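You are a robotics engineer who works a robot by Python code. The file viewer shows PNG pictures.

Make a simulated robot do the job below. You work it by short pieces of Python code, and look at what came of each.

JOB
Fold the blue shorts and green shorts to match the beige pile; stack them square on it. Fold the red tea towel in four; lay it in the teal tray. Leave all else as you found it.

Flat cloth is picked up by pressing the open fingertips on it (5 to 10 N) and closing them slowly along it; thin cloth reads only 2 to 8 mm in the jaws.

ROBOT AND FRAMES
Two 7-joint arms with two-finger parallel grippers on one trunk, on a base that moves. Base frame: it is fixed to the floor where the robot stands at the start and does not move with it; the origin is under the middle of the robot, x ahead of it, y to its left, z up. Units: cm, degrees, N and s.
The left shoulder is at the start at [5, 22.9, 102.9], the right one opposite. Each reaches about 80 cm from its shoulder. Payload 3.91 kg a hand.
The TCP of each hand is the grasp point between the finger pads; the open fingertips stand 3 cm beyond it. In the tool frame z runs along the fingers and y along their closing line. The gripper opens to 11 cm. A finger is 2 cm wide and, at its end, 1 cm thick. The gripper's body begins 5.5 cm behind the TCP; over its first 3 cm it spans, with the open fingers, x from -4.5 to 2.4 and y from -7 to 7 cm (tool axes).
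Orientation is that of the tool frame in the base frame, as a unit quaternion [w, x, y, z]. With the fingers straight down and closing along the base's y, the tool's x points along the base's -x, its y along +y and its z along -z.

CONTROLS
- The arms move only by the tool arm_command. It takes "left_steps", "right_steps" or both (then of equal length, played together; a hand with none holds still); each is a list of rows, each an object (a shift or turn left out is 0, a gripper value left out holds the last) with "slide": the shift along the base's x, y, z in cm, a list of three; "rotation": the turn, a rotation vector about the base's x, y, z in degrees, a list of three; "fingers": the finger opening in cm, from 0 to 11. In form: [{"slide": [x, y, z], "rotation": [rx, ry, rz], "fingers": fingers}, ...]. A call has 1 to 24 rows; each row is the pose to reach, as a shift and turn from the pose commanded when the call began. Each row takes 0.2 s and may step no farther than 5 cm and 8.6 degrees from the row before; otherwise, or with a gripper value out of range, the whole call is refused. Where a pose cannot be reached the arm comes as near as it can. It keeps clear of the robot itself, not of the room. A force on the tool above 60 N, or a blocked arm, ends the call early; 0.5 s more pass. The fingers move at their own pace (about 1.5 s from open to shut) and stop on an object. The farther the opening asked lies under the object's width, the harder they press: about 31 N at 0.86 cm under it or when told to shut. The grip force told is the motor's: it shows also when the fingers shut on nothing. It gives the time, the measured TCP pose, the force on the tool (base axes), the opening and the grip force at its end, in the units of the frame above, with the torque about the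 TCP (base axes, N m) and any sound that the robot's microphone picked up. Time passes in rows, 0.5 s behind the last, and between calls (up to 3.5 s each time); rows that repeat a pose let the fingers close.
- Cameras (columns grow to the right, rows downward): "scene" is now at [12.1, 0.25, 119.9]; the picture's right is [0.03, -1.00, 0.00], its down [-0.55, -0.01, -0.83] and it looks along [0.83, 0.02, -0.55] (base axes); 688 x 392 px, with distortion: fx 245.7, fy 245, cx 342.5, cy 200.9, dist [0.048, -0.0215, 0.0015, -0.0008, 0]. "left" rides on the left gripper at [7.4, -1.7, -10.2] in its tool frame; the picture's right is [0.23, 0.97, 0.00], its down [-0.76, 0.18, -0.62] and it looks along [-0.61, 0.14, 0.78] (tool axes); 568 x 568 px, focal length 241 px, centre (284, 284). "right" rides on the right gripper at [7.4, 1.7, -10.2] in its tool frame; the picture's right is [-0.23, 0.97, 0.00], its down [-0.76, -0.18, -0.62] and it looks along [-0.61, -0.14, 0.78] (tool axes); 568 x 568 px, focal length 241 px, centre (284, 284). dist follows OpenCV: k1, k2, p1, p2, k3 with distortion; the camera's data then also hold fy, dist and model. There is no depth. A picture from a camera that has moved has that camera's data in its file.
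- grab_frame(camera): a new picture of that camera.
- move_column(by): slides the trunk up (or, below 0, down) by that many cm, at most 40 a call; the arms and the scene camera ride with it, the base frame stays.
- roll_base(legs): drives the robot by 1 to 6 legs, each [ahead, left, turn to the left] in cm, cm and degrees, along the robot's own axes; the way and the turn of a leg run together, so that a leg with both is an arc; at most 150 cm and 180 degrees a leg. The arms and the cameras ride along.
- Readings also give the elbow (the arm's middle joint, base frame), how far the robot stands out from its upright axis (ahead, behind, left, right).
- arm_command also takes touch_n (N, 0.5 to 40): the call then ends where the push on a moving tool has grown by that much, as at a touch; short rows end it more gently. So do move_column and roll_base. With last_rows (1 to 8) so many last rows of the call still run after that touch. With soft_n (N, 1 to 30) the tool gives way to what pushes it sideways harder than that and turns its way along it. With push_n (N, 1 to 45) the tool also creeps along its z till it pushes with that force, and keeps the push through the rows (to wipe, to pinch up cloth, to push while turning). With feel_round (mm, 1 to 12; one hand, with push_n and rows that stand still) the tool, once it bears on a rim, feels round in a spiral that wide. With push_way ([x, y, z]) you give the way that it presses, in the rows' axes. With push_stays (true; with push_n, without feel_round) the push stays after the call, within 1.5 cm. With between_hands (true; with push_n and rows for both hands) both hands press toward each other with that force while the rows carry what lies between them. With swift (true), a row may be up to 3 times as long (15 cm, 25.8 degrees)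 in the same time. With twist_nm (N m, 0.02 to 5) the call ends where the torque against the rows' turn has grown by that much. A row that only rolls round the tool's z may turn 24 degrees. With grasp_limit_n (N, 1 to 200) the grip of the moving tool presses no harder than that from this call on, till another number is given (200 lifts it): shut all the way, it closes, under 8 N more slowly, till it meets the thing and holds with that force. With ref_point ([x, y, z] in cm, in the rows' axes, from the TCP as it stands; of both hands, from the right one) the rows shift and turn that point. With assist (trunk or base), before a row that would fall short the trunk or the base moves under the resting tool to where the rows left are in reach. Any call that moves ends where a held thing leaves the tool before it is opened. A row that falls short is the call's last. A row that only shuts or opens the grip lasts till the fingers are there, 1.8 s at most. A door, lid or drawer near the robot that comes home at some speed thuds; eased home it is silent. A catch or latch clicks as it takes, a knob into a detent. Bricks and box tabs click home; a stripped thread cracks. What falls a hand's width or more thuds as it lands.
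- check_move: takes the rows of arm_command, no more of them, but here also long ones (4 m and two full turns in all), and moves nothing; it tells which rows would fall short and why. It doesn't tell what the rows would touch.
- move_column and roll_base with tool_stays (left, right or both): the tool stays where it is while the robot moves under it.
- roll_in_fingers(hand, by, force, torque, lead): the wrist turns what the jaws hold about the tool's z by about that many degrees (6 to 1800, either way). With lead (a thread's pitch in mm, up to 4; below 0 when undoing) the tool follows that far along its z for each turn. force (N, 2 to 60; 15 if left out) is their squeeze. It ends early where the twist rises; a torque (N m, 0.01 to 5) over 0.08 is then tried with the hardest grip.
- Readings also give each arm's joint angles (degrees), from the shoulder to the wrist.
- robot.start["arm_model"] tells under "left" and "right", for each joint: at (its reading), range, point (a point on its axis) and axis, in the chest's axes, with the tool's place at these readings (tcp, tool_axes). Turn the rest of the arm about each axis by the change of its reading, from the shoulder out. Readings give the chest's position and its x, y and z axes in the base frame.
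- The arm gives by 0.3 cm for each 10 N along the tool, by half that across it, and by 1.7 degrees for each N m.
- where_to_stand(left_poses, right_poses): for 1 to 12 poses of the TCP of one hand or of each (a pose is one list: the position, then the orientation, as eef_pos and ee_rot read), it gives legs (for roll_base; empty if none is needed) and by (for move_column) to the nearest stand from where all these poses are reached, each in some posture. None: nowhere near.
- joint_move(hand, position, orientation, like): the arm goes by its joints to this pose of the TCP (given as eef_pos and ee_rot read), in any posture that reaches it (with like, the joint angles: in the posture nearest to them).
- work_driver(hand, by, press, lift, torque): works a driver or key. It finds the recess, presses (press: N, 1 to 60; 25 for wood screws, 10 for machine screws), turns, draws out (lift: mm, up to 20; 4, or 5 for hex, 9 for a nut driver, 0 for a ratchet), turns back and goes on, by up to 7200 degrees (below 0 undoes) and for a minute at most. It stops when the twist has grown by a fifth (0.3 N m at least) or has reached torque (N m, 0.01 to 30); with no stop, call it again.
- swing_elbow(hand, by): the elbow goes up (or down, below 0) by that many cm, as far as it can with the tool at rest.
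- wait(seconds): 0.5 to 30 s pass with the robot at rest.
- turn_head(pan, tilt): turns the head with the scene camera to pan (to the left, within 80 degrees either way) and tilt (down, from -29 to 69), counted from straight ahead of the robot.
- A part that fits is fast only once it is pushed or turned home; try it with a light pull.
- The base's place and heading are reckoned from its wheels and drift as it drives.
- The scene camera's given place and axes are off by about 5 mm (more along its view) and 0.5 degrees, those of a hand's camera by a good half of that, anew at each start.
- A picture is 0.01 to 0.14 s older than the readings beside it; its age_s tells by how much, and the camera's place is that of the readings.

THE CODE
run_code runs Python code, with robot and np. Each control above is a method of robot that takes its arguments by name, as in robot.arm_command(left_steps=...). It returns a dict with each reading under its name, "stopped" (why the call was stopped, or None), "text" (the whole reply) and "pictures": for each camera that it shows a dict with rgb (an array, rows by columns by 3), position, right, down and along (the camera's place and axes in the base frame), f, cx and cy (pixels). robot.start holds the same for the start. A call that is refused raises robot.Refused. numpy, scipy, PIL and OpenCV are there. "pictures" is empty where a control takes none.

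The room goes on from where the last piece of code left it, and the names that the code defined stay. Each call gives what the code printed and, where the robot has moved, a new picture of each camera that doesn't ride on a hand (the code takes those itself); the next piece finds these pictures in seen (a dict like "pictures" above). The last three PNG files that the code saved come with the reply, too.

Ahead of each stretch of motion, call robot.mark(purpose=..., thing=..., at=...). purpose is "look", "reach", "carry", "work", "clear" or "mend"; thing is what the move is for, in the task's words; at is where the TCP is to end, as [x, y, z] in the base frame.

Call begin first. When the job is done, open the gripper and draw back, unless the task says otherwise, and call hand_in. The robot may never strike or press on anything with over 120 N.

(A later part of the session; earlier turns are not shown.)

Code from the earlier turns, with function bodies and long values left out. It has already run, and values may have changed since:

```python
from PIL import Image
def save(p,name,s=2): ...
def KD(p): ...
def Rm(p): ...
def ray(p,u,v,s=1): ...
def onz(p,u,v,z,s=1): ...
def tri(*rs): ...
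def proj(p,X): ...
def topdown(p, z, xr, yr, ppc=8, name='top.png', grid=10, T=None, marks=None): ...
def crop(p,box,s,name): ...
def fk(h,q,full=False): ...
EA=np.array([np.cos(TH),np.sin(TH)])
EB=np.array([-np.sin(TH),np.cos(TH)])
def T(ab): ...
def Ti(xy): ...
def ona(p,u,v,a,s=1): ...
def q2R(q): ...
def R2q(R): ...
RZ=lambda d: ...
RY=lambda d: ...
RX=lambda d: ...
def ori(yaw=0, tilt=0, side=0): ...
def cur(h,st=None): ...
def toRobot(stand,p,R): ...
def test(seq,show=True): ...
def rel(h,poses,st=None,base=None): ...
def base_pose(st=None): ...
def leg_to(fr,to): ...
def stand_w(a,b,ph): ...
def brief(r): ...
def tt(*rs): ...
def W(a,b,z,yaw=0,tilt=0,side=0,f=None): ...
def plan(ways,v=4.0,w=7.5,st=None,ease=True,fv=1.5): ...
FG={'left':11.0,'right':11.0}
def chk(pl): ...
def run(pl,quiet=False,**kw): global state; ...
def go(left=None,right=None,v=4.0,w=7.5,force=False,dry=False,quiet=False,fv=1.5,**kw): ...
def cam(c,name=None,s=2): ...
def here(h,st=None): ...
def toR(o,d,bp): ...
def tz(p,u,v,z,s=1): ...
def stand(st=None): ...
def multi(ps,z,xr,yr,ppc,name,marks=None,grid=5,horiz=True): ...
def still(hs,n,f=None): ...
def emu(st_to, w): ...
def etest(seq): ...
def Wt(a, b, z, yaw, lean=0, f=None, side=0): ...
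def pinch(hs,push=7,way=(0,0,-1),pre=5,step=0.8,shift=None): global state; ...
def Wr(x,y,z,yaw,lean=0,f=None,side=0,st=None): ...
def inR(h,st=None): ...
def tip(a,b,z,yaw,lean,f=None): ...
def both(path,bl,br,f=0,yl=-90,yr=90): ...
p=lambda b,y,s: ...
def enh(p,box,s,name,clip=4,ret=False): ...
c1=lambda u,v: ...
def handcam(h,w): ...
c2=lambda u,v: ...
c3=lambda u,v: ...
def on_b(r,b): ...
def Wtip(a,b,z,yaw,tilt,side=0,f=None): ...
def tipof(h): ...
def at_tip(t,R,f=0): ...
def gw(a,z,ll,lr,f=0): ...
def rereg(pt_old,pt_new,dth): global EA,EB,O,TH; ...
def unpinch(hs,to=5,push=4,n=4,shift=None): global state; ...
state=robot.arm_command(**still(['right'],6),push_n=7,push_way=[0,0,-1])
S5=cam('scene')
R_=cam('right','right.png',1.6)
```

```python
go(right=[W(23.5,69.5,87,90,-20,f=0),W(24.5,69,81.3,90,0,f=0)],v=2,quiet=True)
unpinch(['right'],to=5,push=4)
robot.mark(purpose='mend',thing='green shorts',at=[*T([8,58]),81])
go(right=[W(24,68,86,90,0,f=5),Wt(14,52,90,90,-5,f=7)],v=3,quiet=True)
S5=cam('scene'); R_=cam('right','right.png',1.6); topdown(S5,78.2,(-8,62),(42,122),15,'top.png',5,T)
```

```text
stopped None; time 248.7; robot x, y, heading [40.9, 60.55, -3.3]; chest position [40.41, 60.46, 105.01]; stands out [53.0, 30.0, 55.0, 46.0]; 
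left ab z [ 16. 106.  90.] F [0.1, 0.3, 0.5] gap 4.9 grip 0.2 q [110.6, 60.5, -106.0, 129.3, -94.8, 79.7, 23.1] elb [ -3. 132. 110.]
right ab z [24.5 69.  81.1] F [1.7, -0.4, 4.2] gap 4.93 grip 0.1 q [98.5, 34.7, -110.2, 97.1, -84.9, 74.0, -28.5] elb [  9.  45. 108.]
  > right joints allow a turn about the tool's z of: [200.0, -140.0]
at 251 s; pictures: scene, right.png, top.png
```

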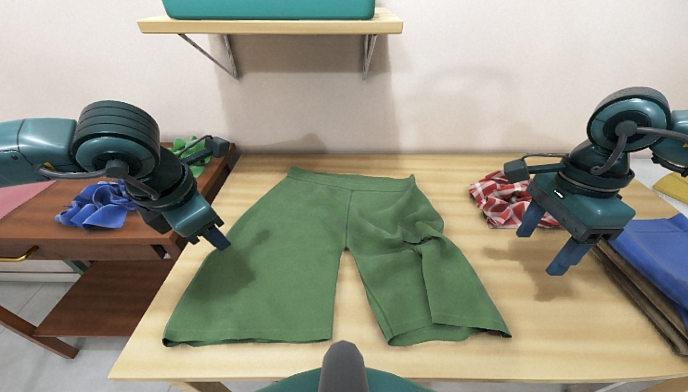

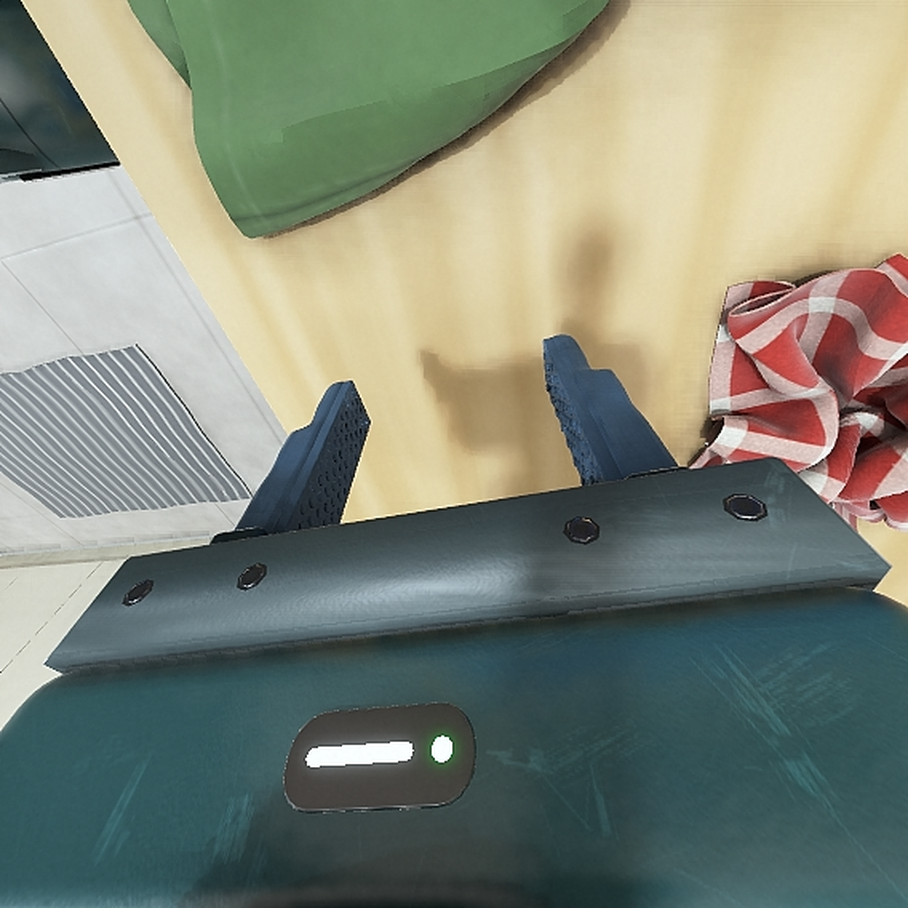

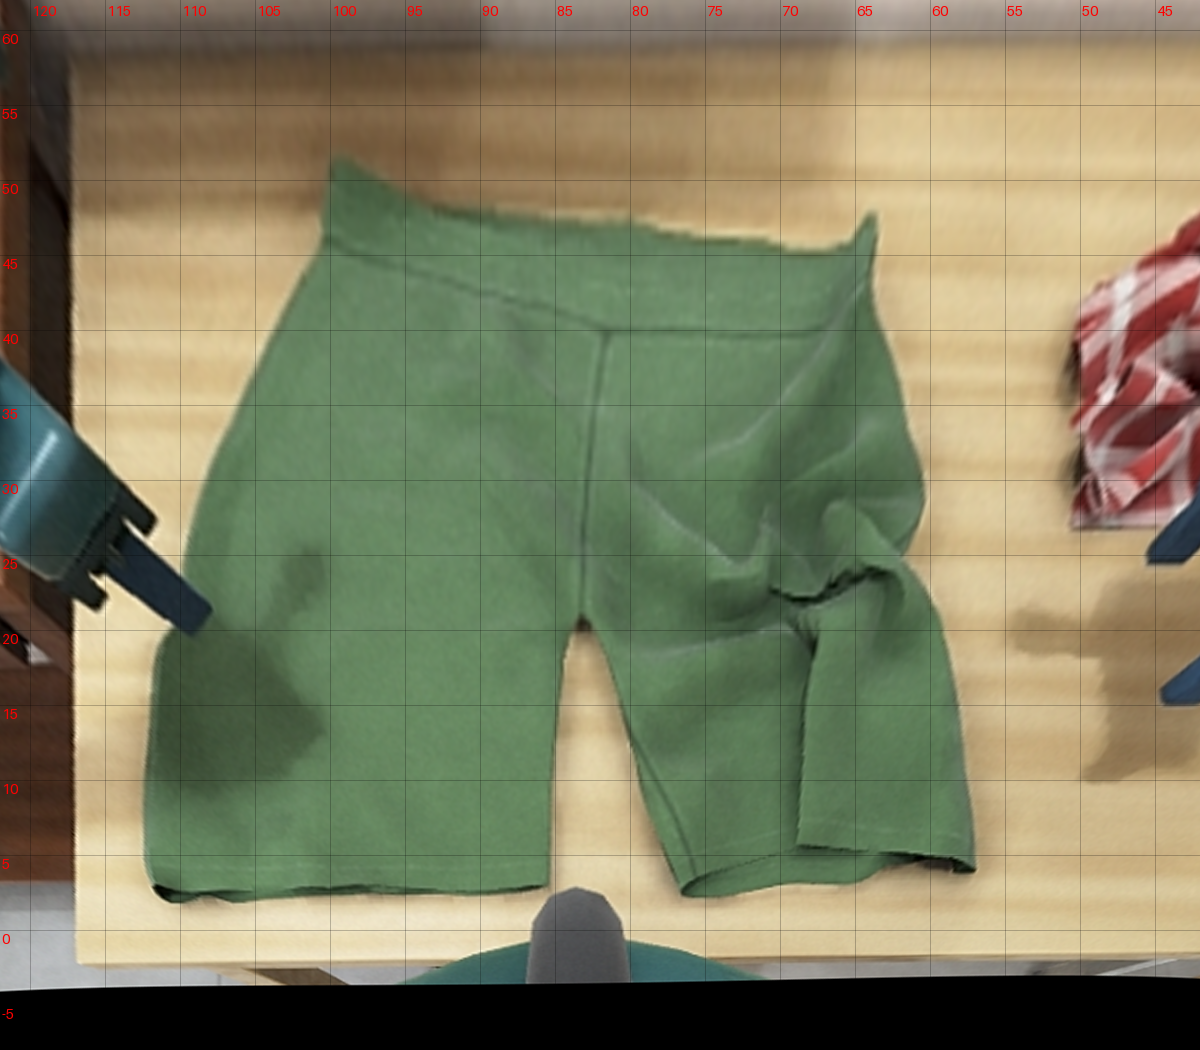

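```python
state=robot.roll_base(legs=[leg_to(base_pose(),stand_w(-22.7,71,0.5))]); print(stand())
go(left=[Wt(30,82,89,-15,28,f=5),Wtip(42,65.8,83.5,0,35,0,5)],right=[Wt(10,50,89,40,-4,f=5),Wt(7,58.6,85,0,0,f=4)],v=3.5)
S5=cam('scene'); R_=cam('right','right.png',1.6); L=cam('left','left.png',1.6); multi([S5,L,R_],78.6,(-5,55),(45,85),13,'top.png',[tipof('right'),tipof('left')])
```

```text
[-23.36959336  71.14538106   0.2       ]
stopped None; time 257.1; robot x, y, heading [39.31, 48.34, -3.8]; chest position [39.47, 48.14, 104.92]; stands out [66.0, 30.0, 30.0, 48.0]; 
left ab z [40.3 65.8 86. ] F [0.0, 0.4, 1.0] gap 4.9 grip 0.0 q [92.1, -3.3, -101.2, 57.1, -114.5, 66.0, 68.7] elb [ 13.  90. 106.]
right ab z [ 7.1 58.6 85.1] F [0.4, 0.0, 0.1] gap 4.06 grip 0.1 q [109.1, 40.0, -111.3, 134.6, -85.7, 73.8, 91.8] elb [  6.  30. 112.]
  > left joints allow a turn about the tool's z of: [240.0, -110.0]
  > right joints allow a turn about the tool's z of: [80.0, -260.0]
at 257 s; pictures: scene, right.png, left.png, top.png
```

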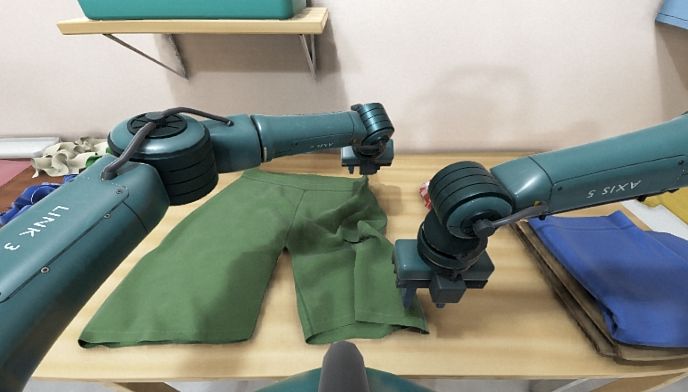

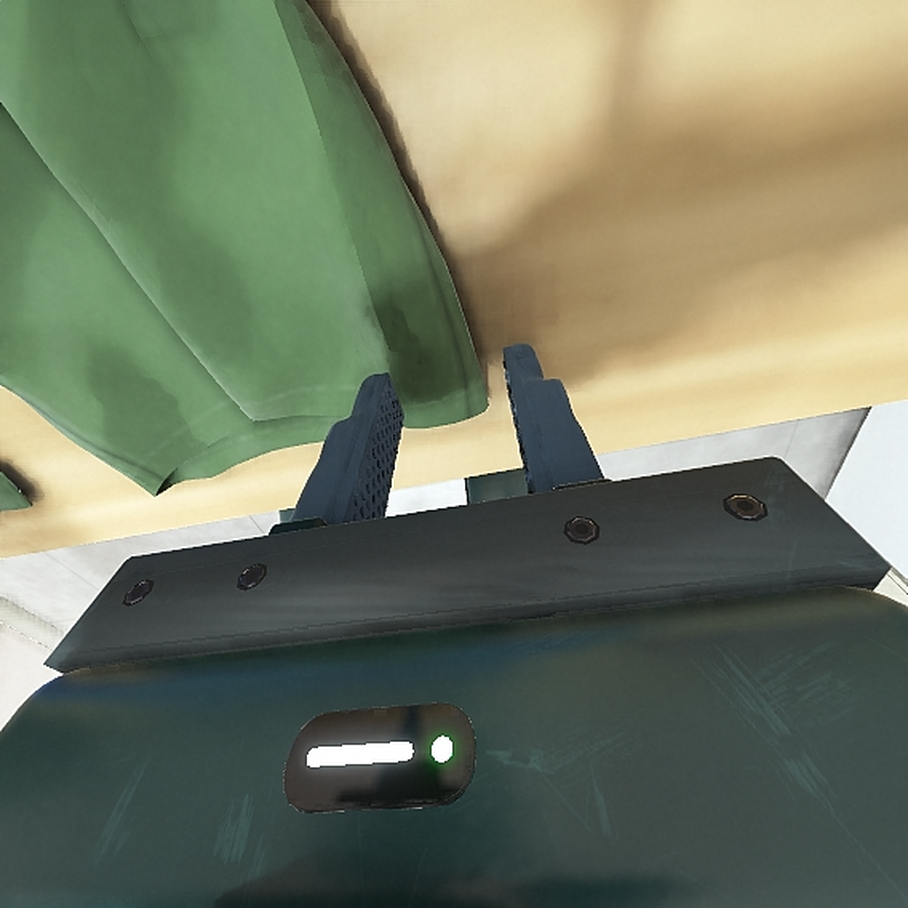

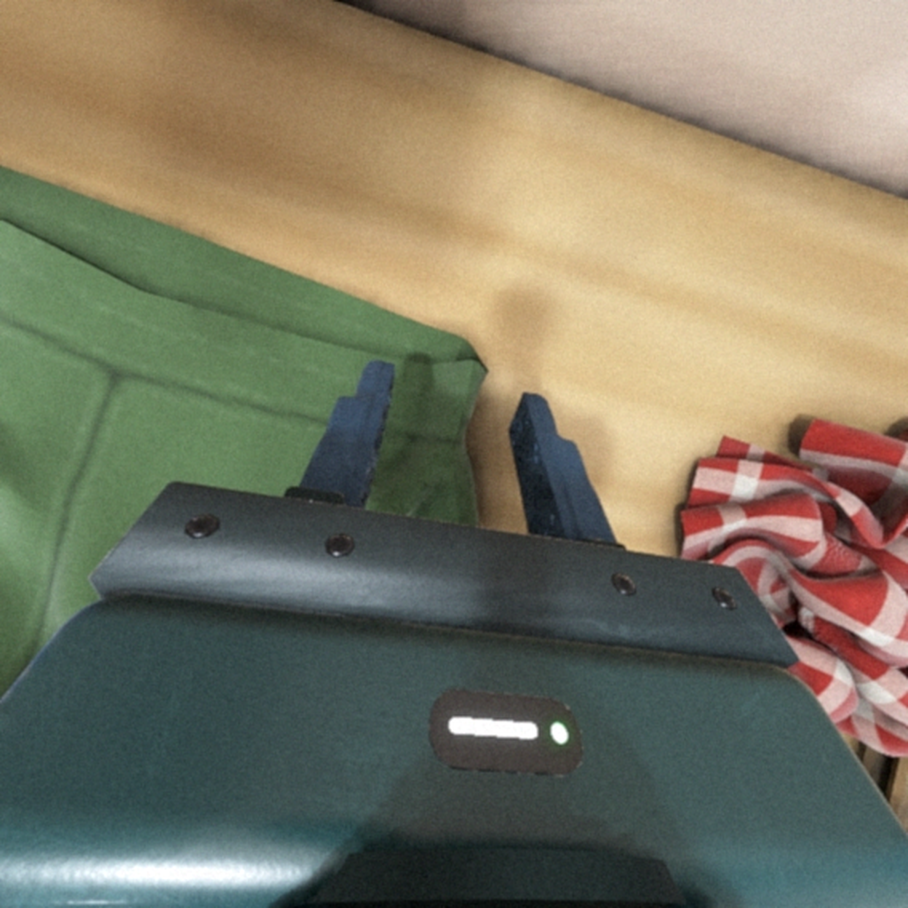

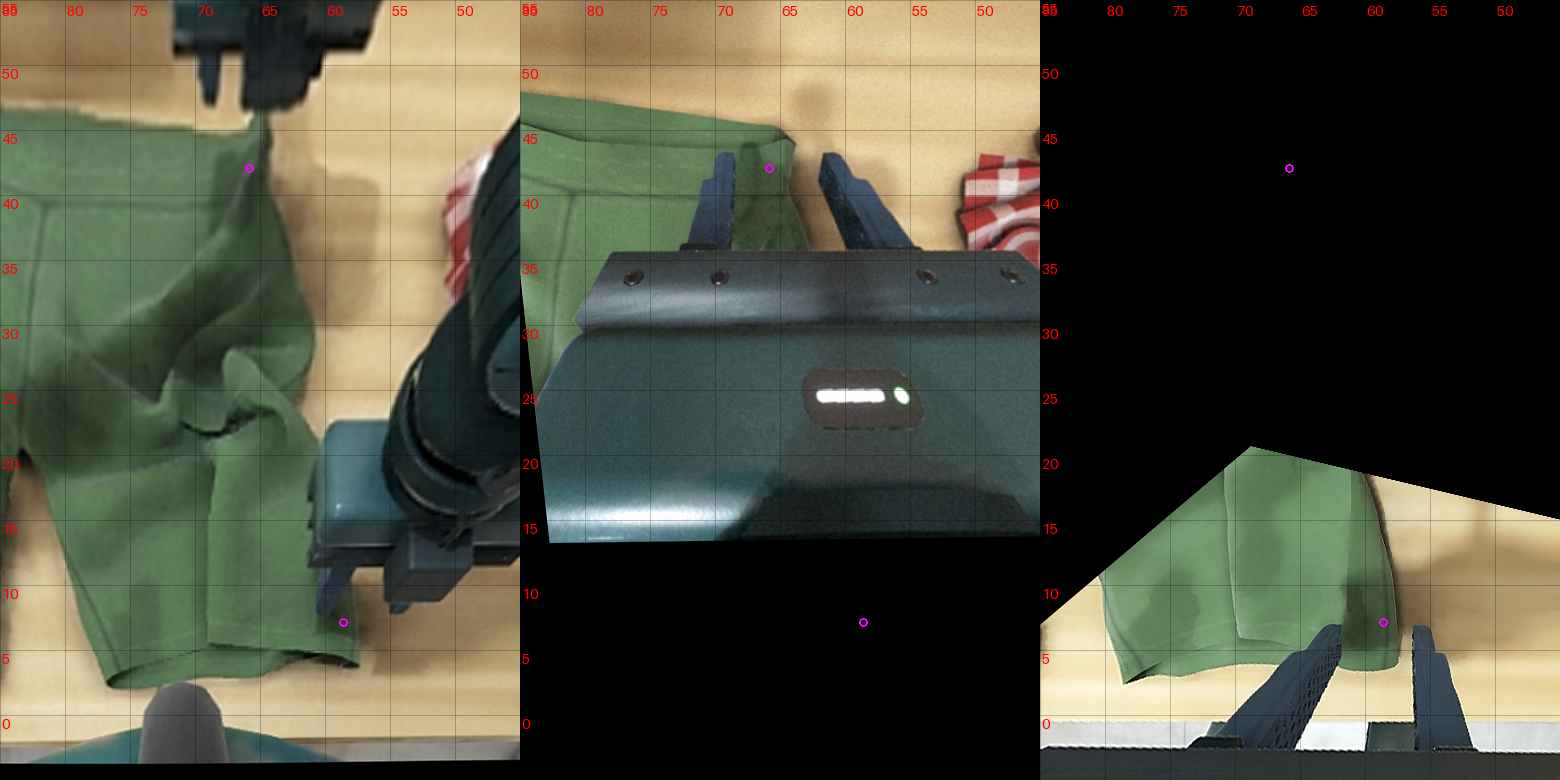

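```python
print(stand(), here('left'), here('right'), FG)
```

```text
[-23.36750067  71.11545414   0.2       ] [40.28884344 65.79293084 85.98      ] [ 7.08257115 58.55895678 85.11      ] {'left': 5.0, 'right': 4.0}
at 257 s; pictures: none, as the robot has not moved
```

```python
S=cam('scene','s.png',2); L=cam('left'); R=cam('right')
multi([S,L,R],78.3,(-5,60),(45,120),6,'m.png',marks=[(42,65.8),(7.1,58.6)])
im=Image.new('RGB',(1136,568)); im.paste(Image.fromarray(L['rgb']),(0,0)); im.paste(Image.fromarray(R['rgb']),(568,0)); im.save('h.png')
```

```text
at 257 s; pictures: s.png, m.png, h.png
```

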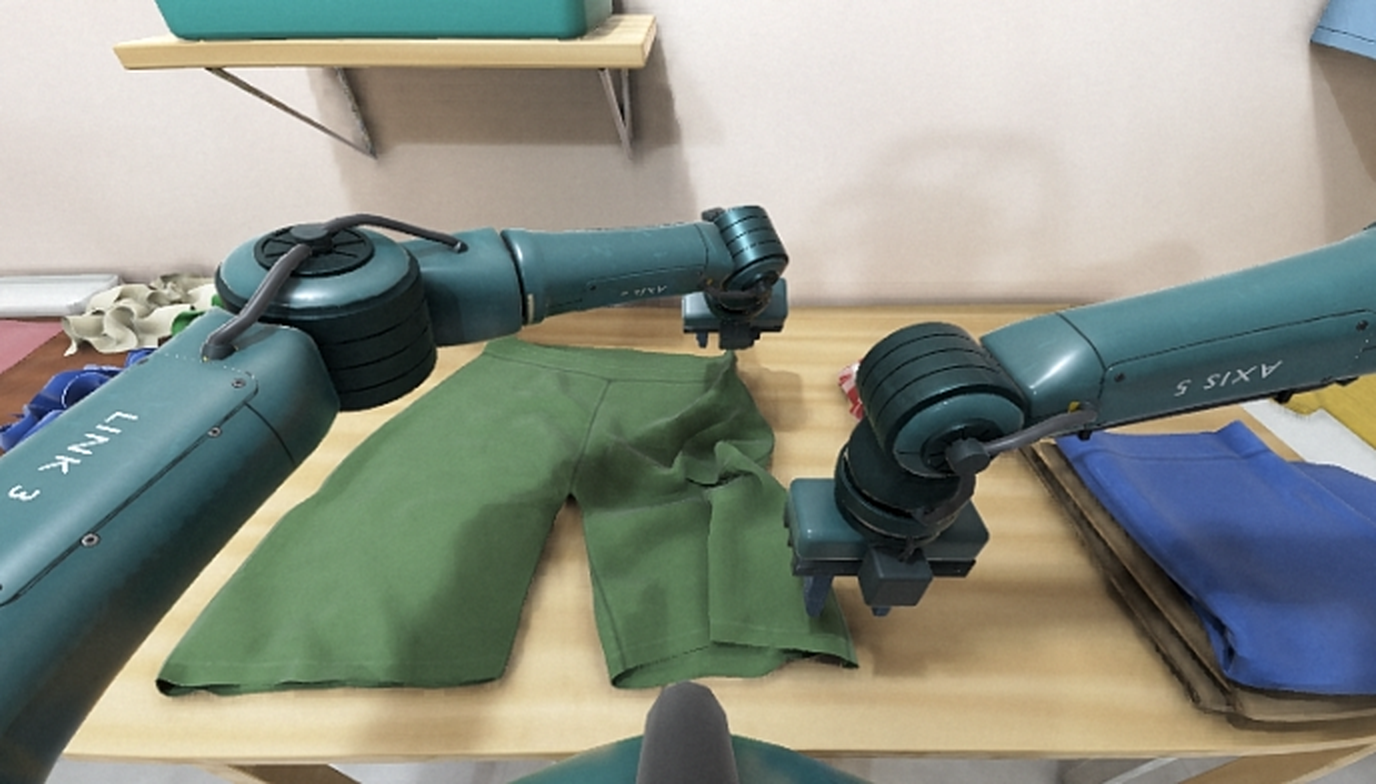

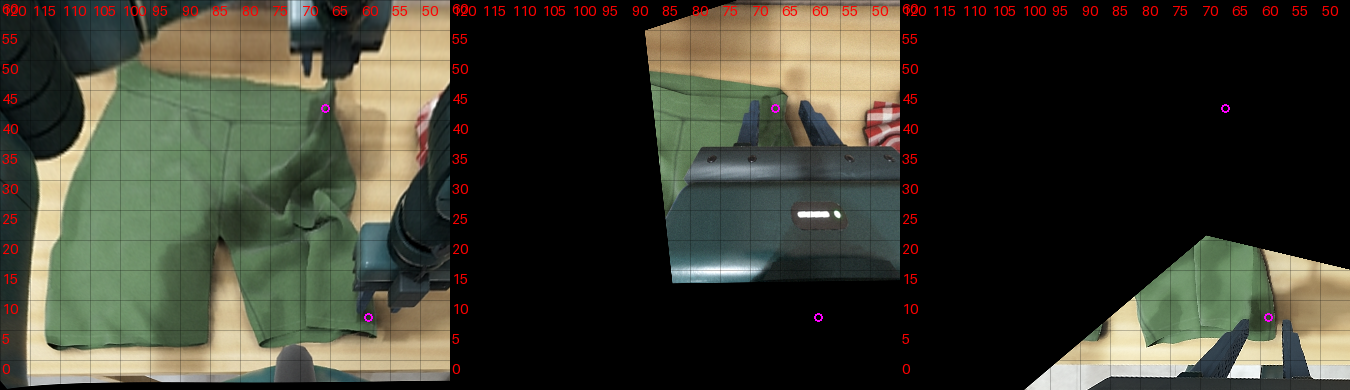

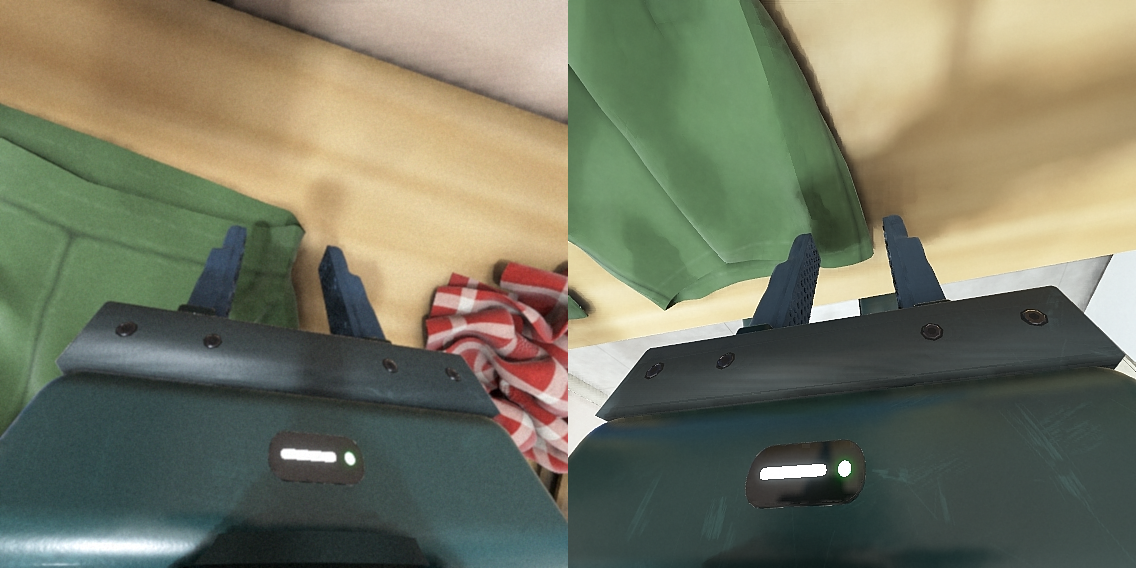

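```python
robot.mark(purpose='mend',thing='green shorts',at=[*T([7.1,58.6]),81.0])
go(left=[W(40.3,65.8,81.8,0,35,0,5)],right=[W(7.1,58.6,81.7,0,0,0,4)],v=2.5)
state=robot.arm_command(**still(['left','right'],6),push_n=7,push_way=[0,0,-1]); brief(state)
L=cam('left'); R=cam('right')
im=Image.new('RGB',(1136,568)); im.paste(Image.fromarray(L['rgb']),(0,0)); im.paste(Image.fromarray(R['rgb']),(568,0)); im.save('h.png')
```

```text
stopped None; time 258.2; robot x, y, heading [39.31, 48.34, -3.8]; chest position [39.46, 48.15, 104.92]; stands out [66.0, 30.0, 30.0, 48.0]; 
left ab z [40.3 65.8 81.8] F [0.3, 0.5, 1.0] gap 4.9 grip 0.1 q [88.0, -4.3, -103.3, 54.9, -117.3, 62.5, 70.1] elb [ 12.  90. 103.]
right ab z [ 7.1 58.7 81.7] F [0.5, -0.2, 0.2] gap 4.06 grip 0.1 q [104.4, 38.7, -114.5, 133.9, -92.6, 71.2, 93.2] elb [  7.  30. 110.]
  > left joints allow a turn about the tool's z of: [240.0, -120.0]
  > right joints allow a turn about the tool's z of: [80.0, -260.0]
stopped None; time 259.7; robot x, y, heading [39.31, 48.34, -3.8]; chest position [39.41, 48.14, 104.91]; stands out [66.0, 30.0, 30.0, 48.0]; 
left ab z [40.3 65.7 81. ] F [-0.2, 0.1, 6.0] gap 4.9 grip 0.0 q [87.2, -4.5, -103.9, 54.6, -118.3, 61.8, 70.8] elb [ 12.  90. 103.]
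right ab z [ 7.1 58.6 81.1] F [0.3, 0.1, 5.1] gap 4.06 grip 0.3 q [103.5, 38.9, -114.9, 133.8, -93.9, 70.7, 93.2] elb [  7.  30. 110.]
  > left joints allow a turn about the tool's z of: [240.0, -120.0]
  > right joints allow a turn about the tool's z of: [80.0, -260.0]
at 260 s; pictures: scene, h.png
```

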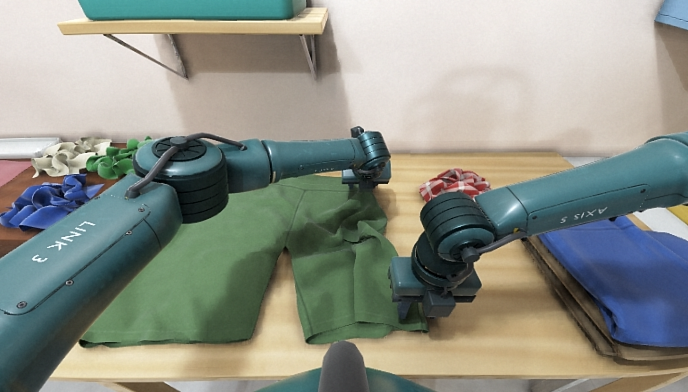

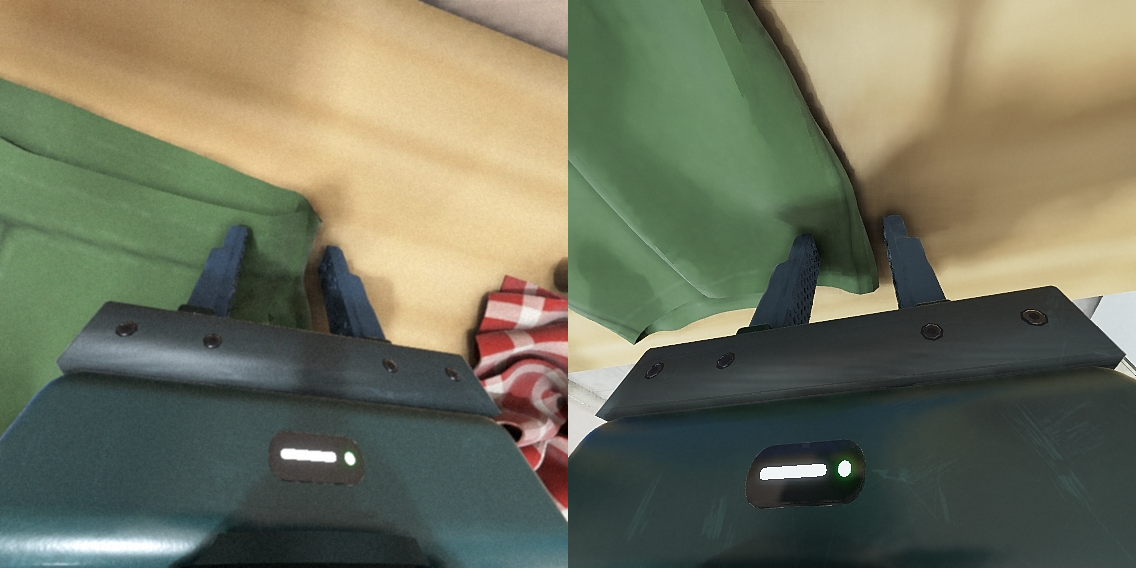

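```python
pinch(['left','right'],push=7,pre=0,step=1.0,shift={'left':(0,1.8),'right':(0,1.5)})
L=cam('left'); R=cam('right')
im=Image.new('RGB',(1136,568)); im.paste(Image.fromarray(L['rgb']),(0,0)); im.paste(Image.fromarray(R['rgb']),(568,0)); im.save('h.png')
```

```text
stopped None; time 261.3; robot x, y, heading [39.31, 48.34, -3.8]; chest position [39.41, 48.14, 104.91]; stands out [66.0, 30.0, 30.0, 46.0]; 
left ab z [40.2 67.5 81. ] F [0.2, -0.6, 7.3] gap 0.5 grip 27.7 q [87.6, -0.8, -104.2, 59.1, -119.3, 61.3, 71.9] elb [ 13.  92. 103.]
right ab z [ 7.1 60.2 81.2] F [1.6, -1.3, 6.0] gap 0.4 grip 29.8 q [102.9, 35.3, -113.7, 132.3, -93.1, 71.1, 95.4] elb [  8.  32. 110.]
  > left joints allow a turn about the tool's z of: [250.0, -120.0]
  > right joints allow a turn about the tool's z of: [70.0, -260.0]
at 261 s; pictures: scene, h.png
```

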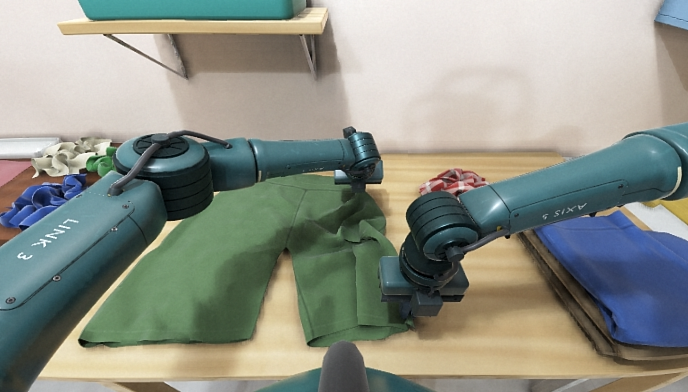

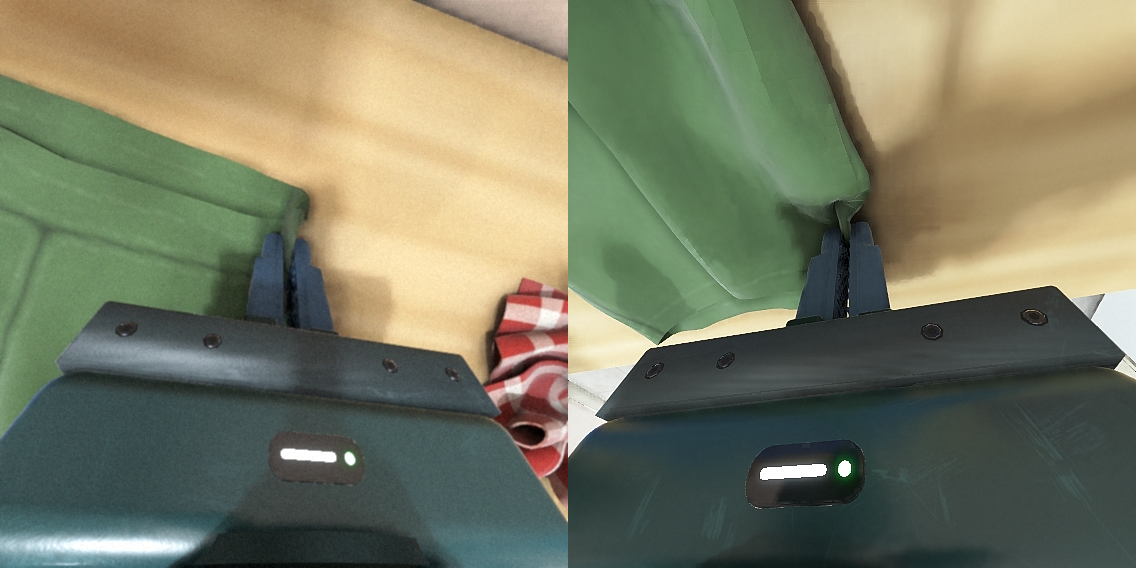

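```python
robot.mark(purpose='mend',thing='green shorts',at=[*T([4.5,60]),93])
go(left=[W(41.5,68.3,86,0,35,0,0),W(43.3,69.3,90,0,35,0,0)],right=[W(6,60.2,87,0,0,0,0),W(4.6,60,93,0,0,0,0)],v=2.0)
S=cam('scene','s.png',2); L=cam('left'); R=cam('right')
im=Image.new('RGB',(1136,568)); im.paste(Image.fromarray(L['rgb']),(0,0)); im.paste(Image.fromarray(R['rgb']),(568,0)); im.save('h.png')
print(tipof('left'),tipof('right'))
```

```text
stopped None; time 263.4; robot x, y, heading [39.31, 48.34, -3.8]; chest position [39.49, 48.13, 105.04]; stands out [69.0, 30.0, 30.0, 47.0]; 
left ab z [43.3 69.4 89.6] F [-0.9, 0.7, 0.1] gap 0.47 grip 27.4 q [94.3, -0.6, -98.4, 52.6, -111.1, 66.4, 59.9] elb [ 13.  92. 107.]
right ab z [ 4.6 60.  92.7] F [1.2, 0.3, -0.7] gap 0.4 grip 29.5 q [116.4, 38.9, -99.8, 136.0, -70.2, 80.6, 94.1] elb [  5.  30. 116.]
  > left joints allow a turn about the tool's z of: [230.0, -120.0]
  > right joints allow a turn about the tool's z of: [120.0, -270.0]
[45.02169789 69.42247593 87.18326986] [ 4.57366438 59.97225349 89.72010207]
at 264 s; pictures: scene, s.png, h.png
```

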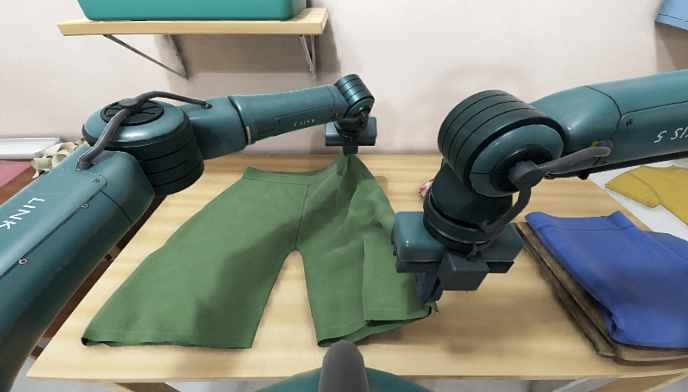

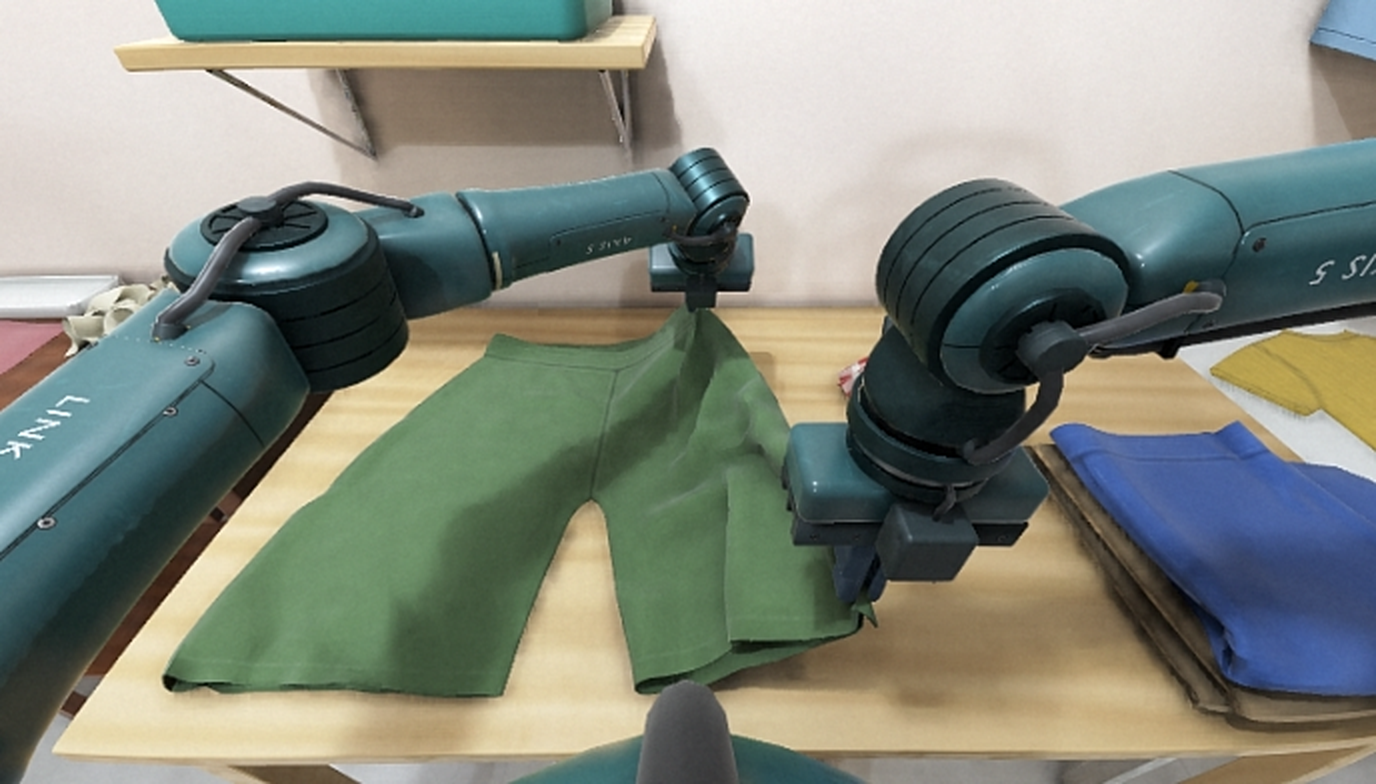

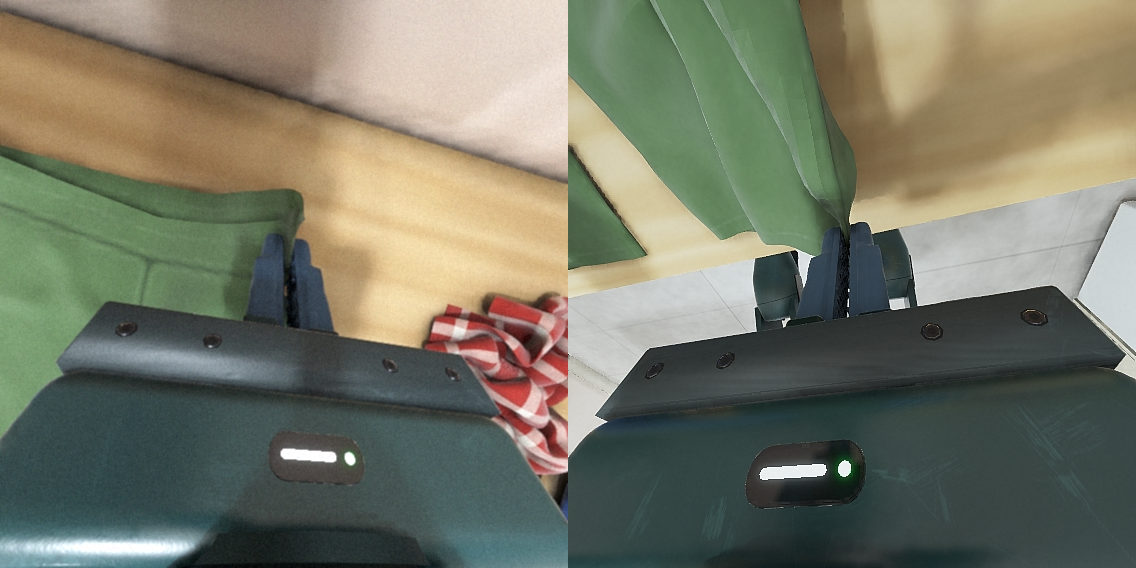

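```python
enh(S,(280,140,460,360),5,'e1.png',3); enh(R,(0,0,330,300),3,'e2.png',3)
multi([S],78.3,(-5,60),(45,120),10,'m.png')
```

```text
at 264 s; pictures: e1.png, e2.png, m.png
```

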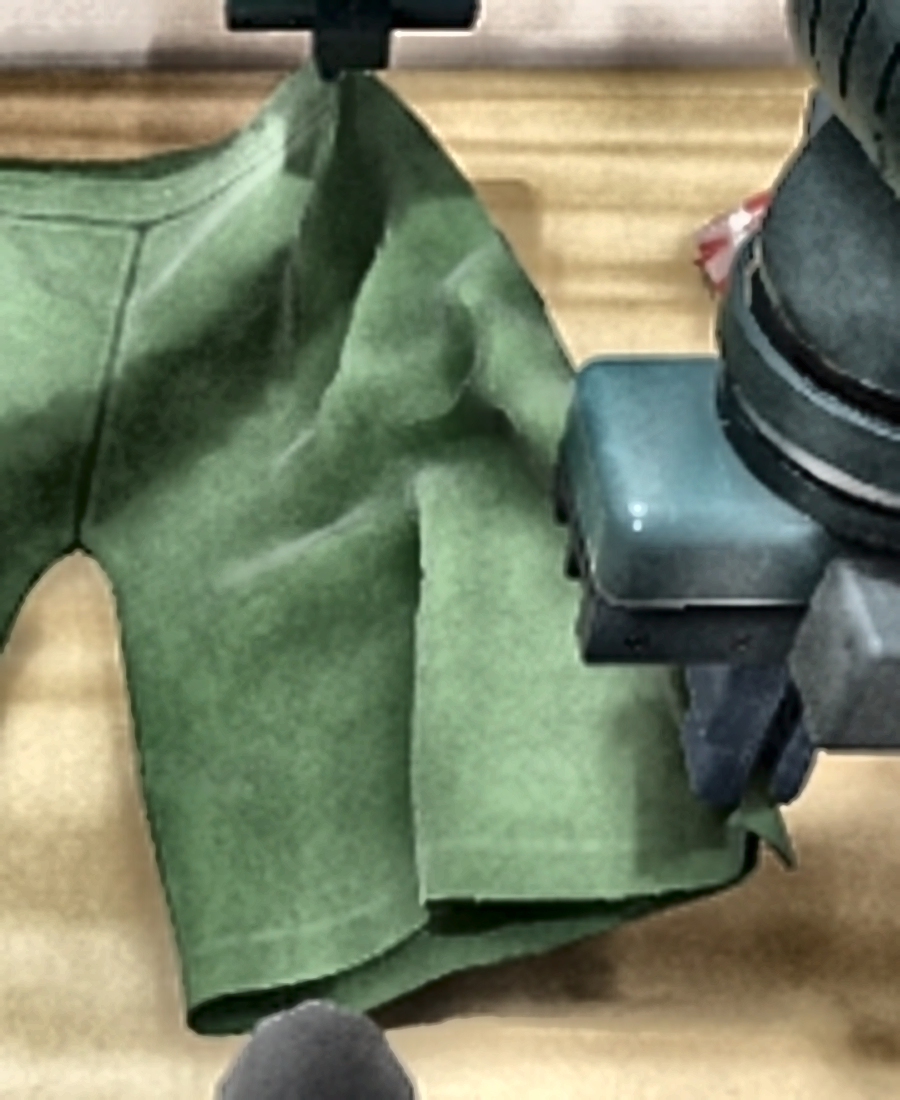

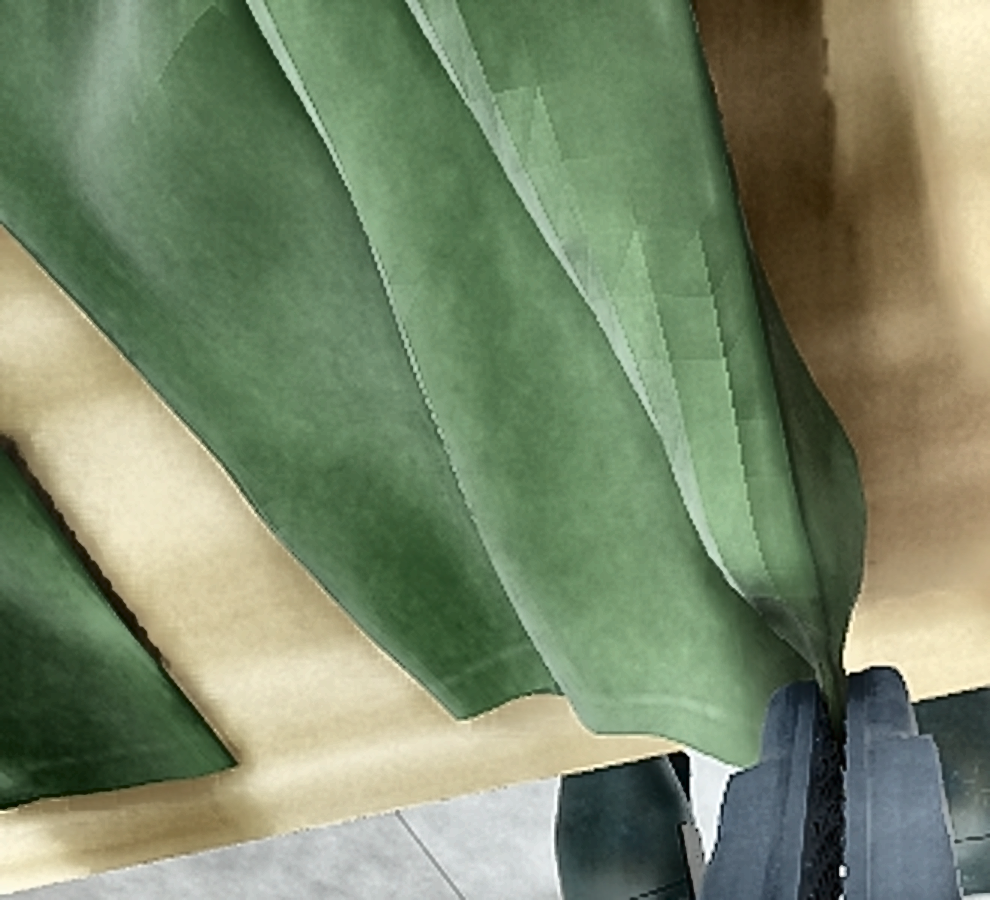

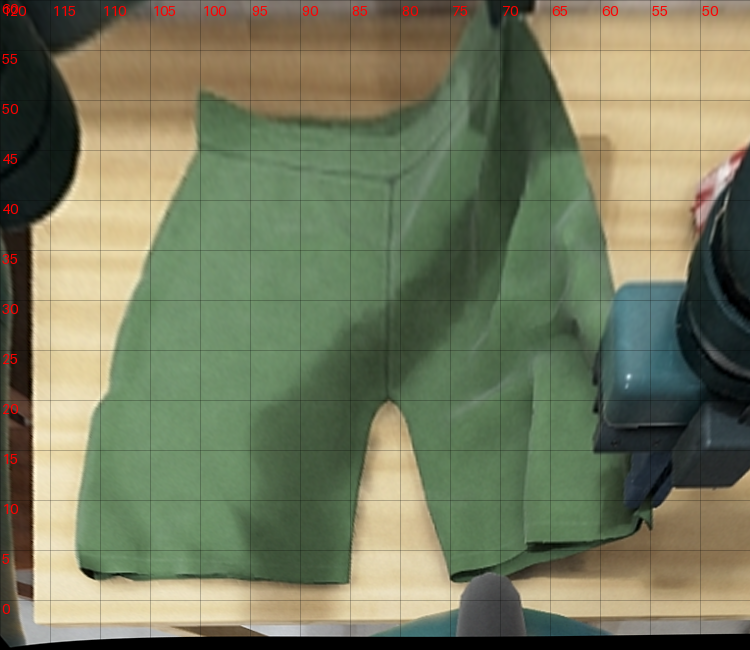

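```python
robot.mark(purpose='mend',thing='green shorts',at=[*T([5,67]),102])
go(left=[W(43.3,69.4,89.6,0,35,0,0),W(43.3,69.6,89.6,0,35,0,0)],right=[W(4.8,62.5,97.5,0,0,0,0),W(5.0,67,102,0,0,0,0)],v=3.0)
S=cam('scene','s.png',2); R=cam('right'); save(R,'h.png',1.5)
print(tipof('left'),tipof('right'))
```

```text
stopped None; time 265.5; robot x, y, heading [39.31, 48.34, -3.8]; chest position [39.48, 48.13, 105.05]; stands out [69.0, 30.0, 30.0, 40.0]; 
left ab z [43.3 69.6 89.6] F [-0.7, 0.3, 0.5] gap 0.47 grip 27.5 q [94.2, 0.2, -98.2, 53.4, -111.0, 65.9, 59.6] elb [ 13.  92. 107.]
right ab z [  5.  67. 102.] F [1.3, -0.2, -0.8] gap 0.4 grip 29.5 q [124.8, 25.1, -90.1, 120.6, -55.6, 86.5, 94.9] elb [  6.  37. 122.]
  > left joints allow a turn about the tool's z of: [230.0, -120.0]
  > right joints allow a turn about the tool's z of: [110.0, -280.0]
[44.99449626 69.57712512 87.12048921] [ 4.97078641 67.00376844 99.02004803]
at 266 s; pictures: scene, s.png, h.png
```

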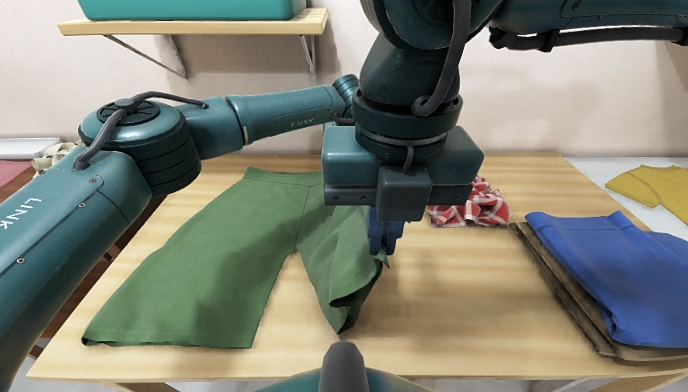

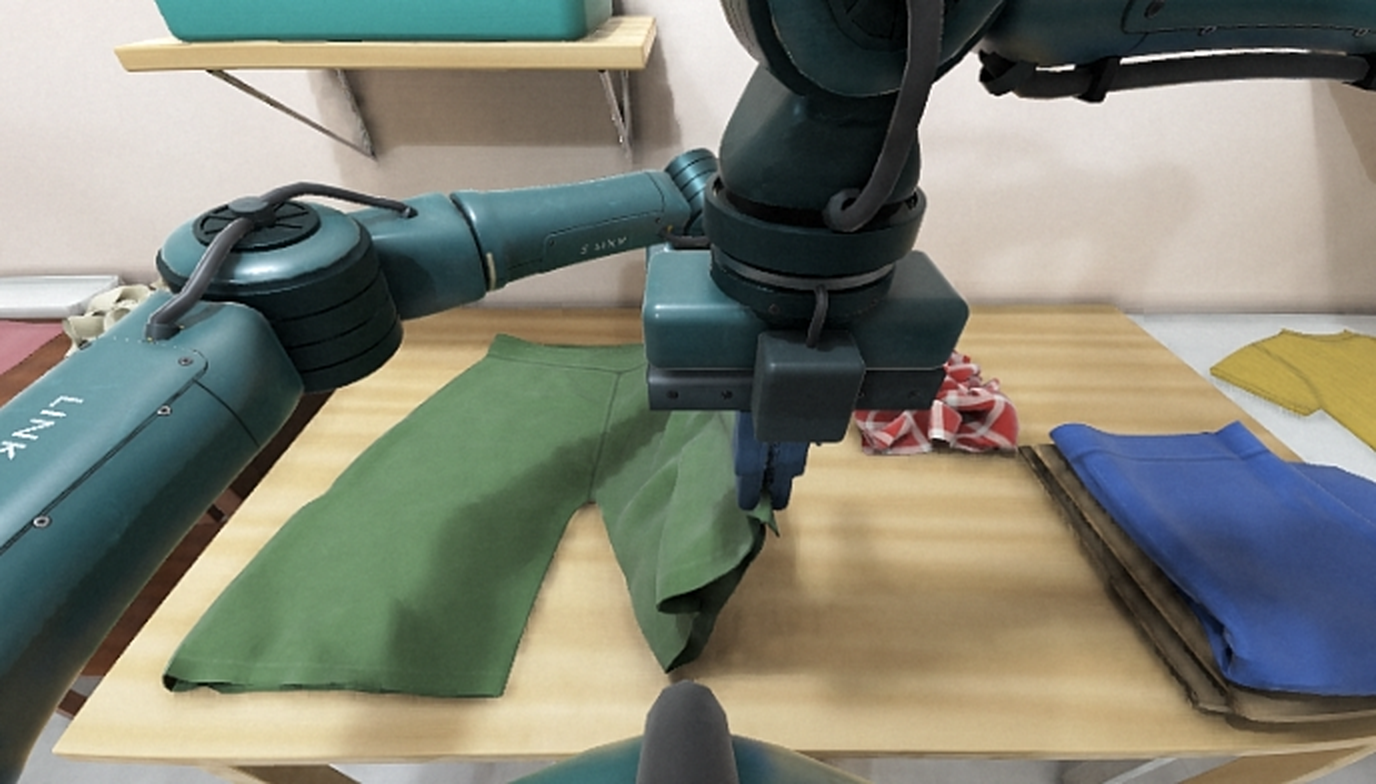

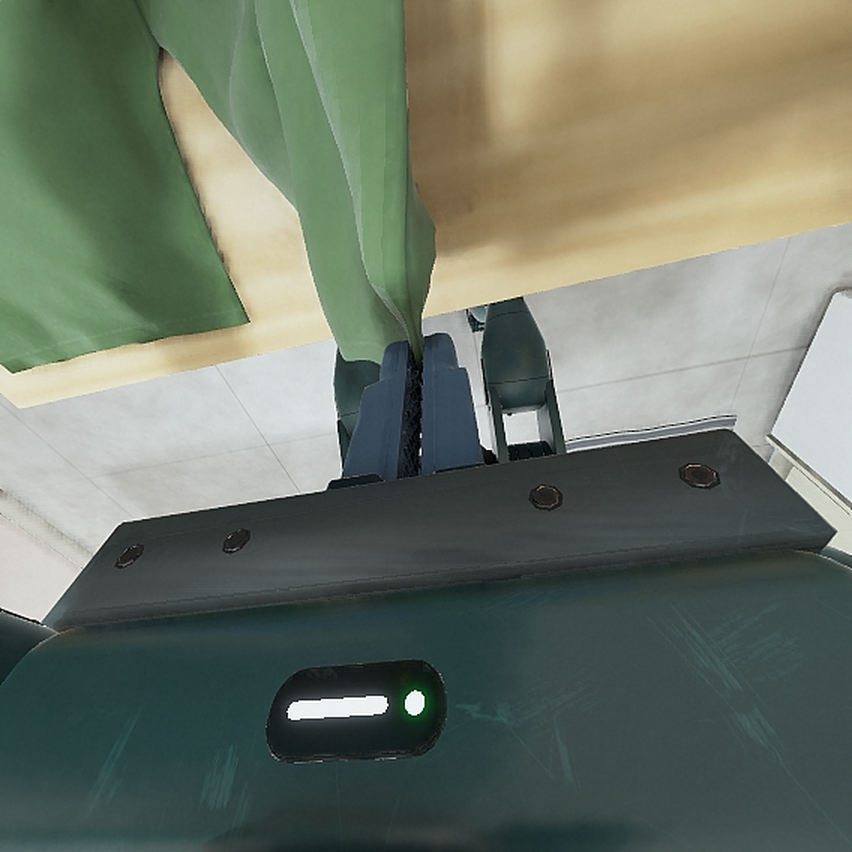

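```python
enh(S,(290,190,410,350),7,'e1.png',3); enh(R,(90,0,330,270),4,'e2.png',3)
L=cam('left'); save(L,'h.png',1.5)
```

```text
at 267 s; pictures: e1.png, e2.png, h.png
```

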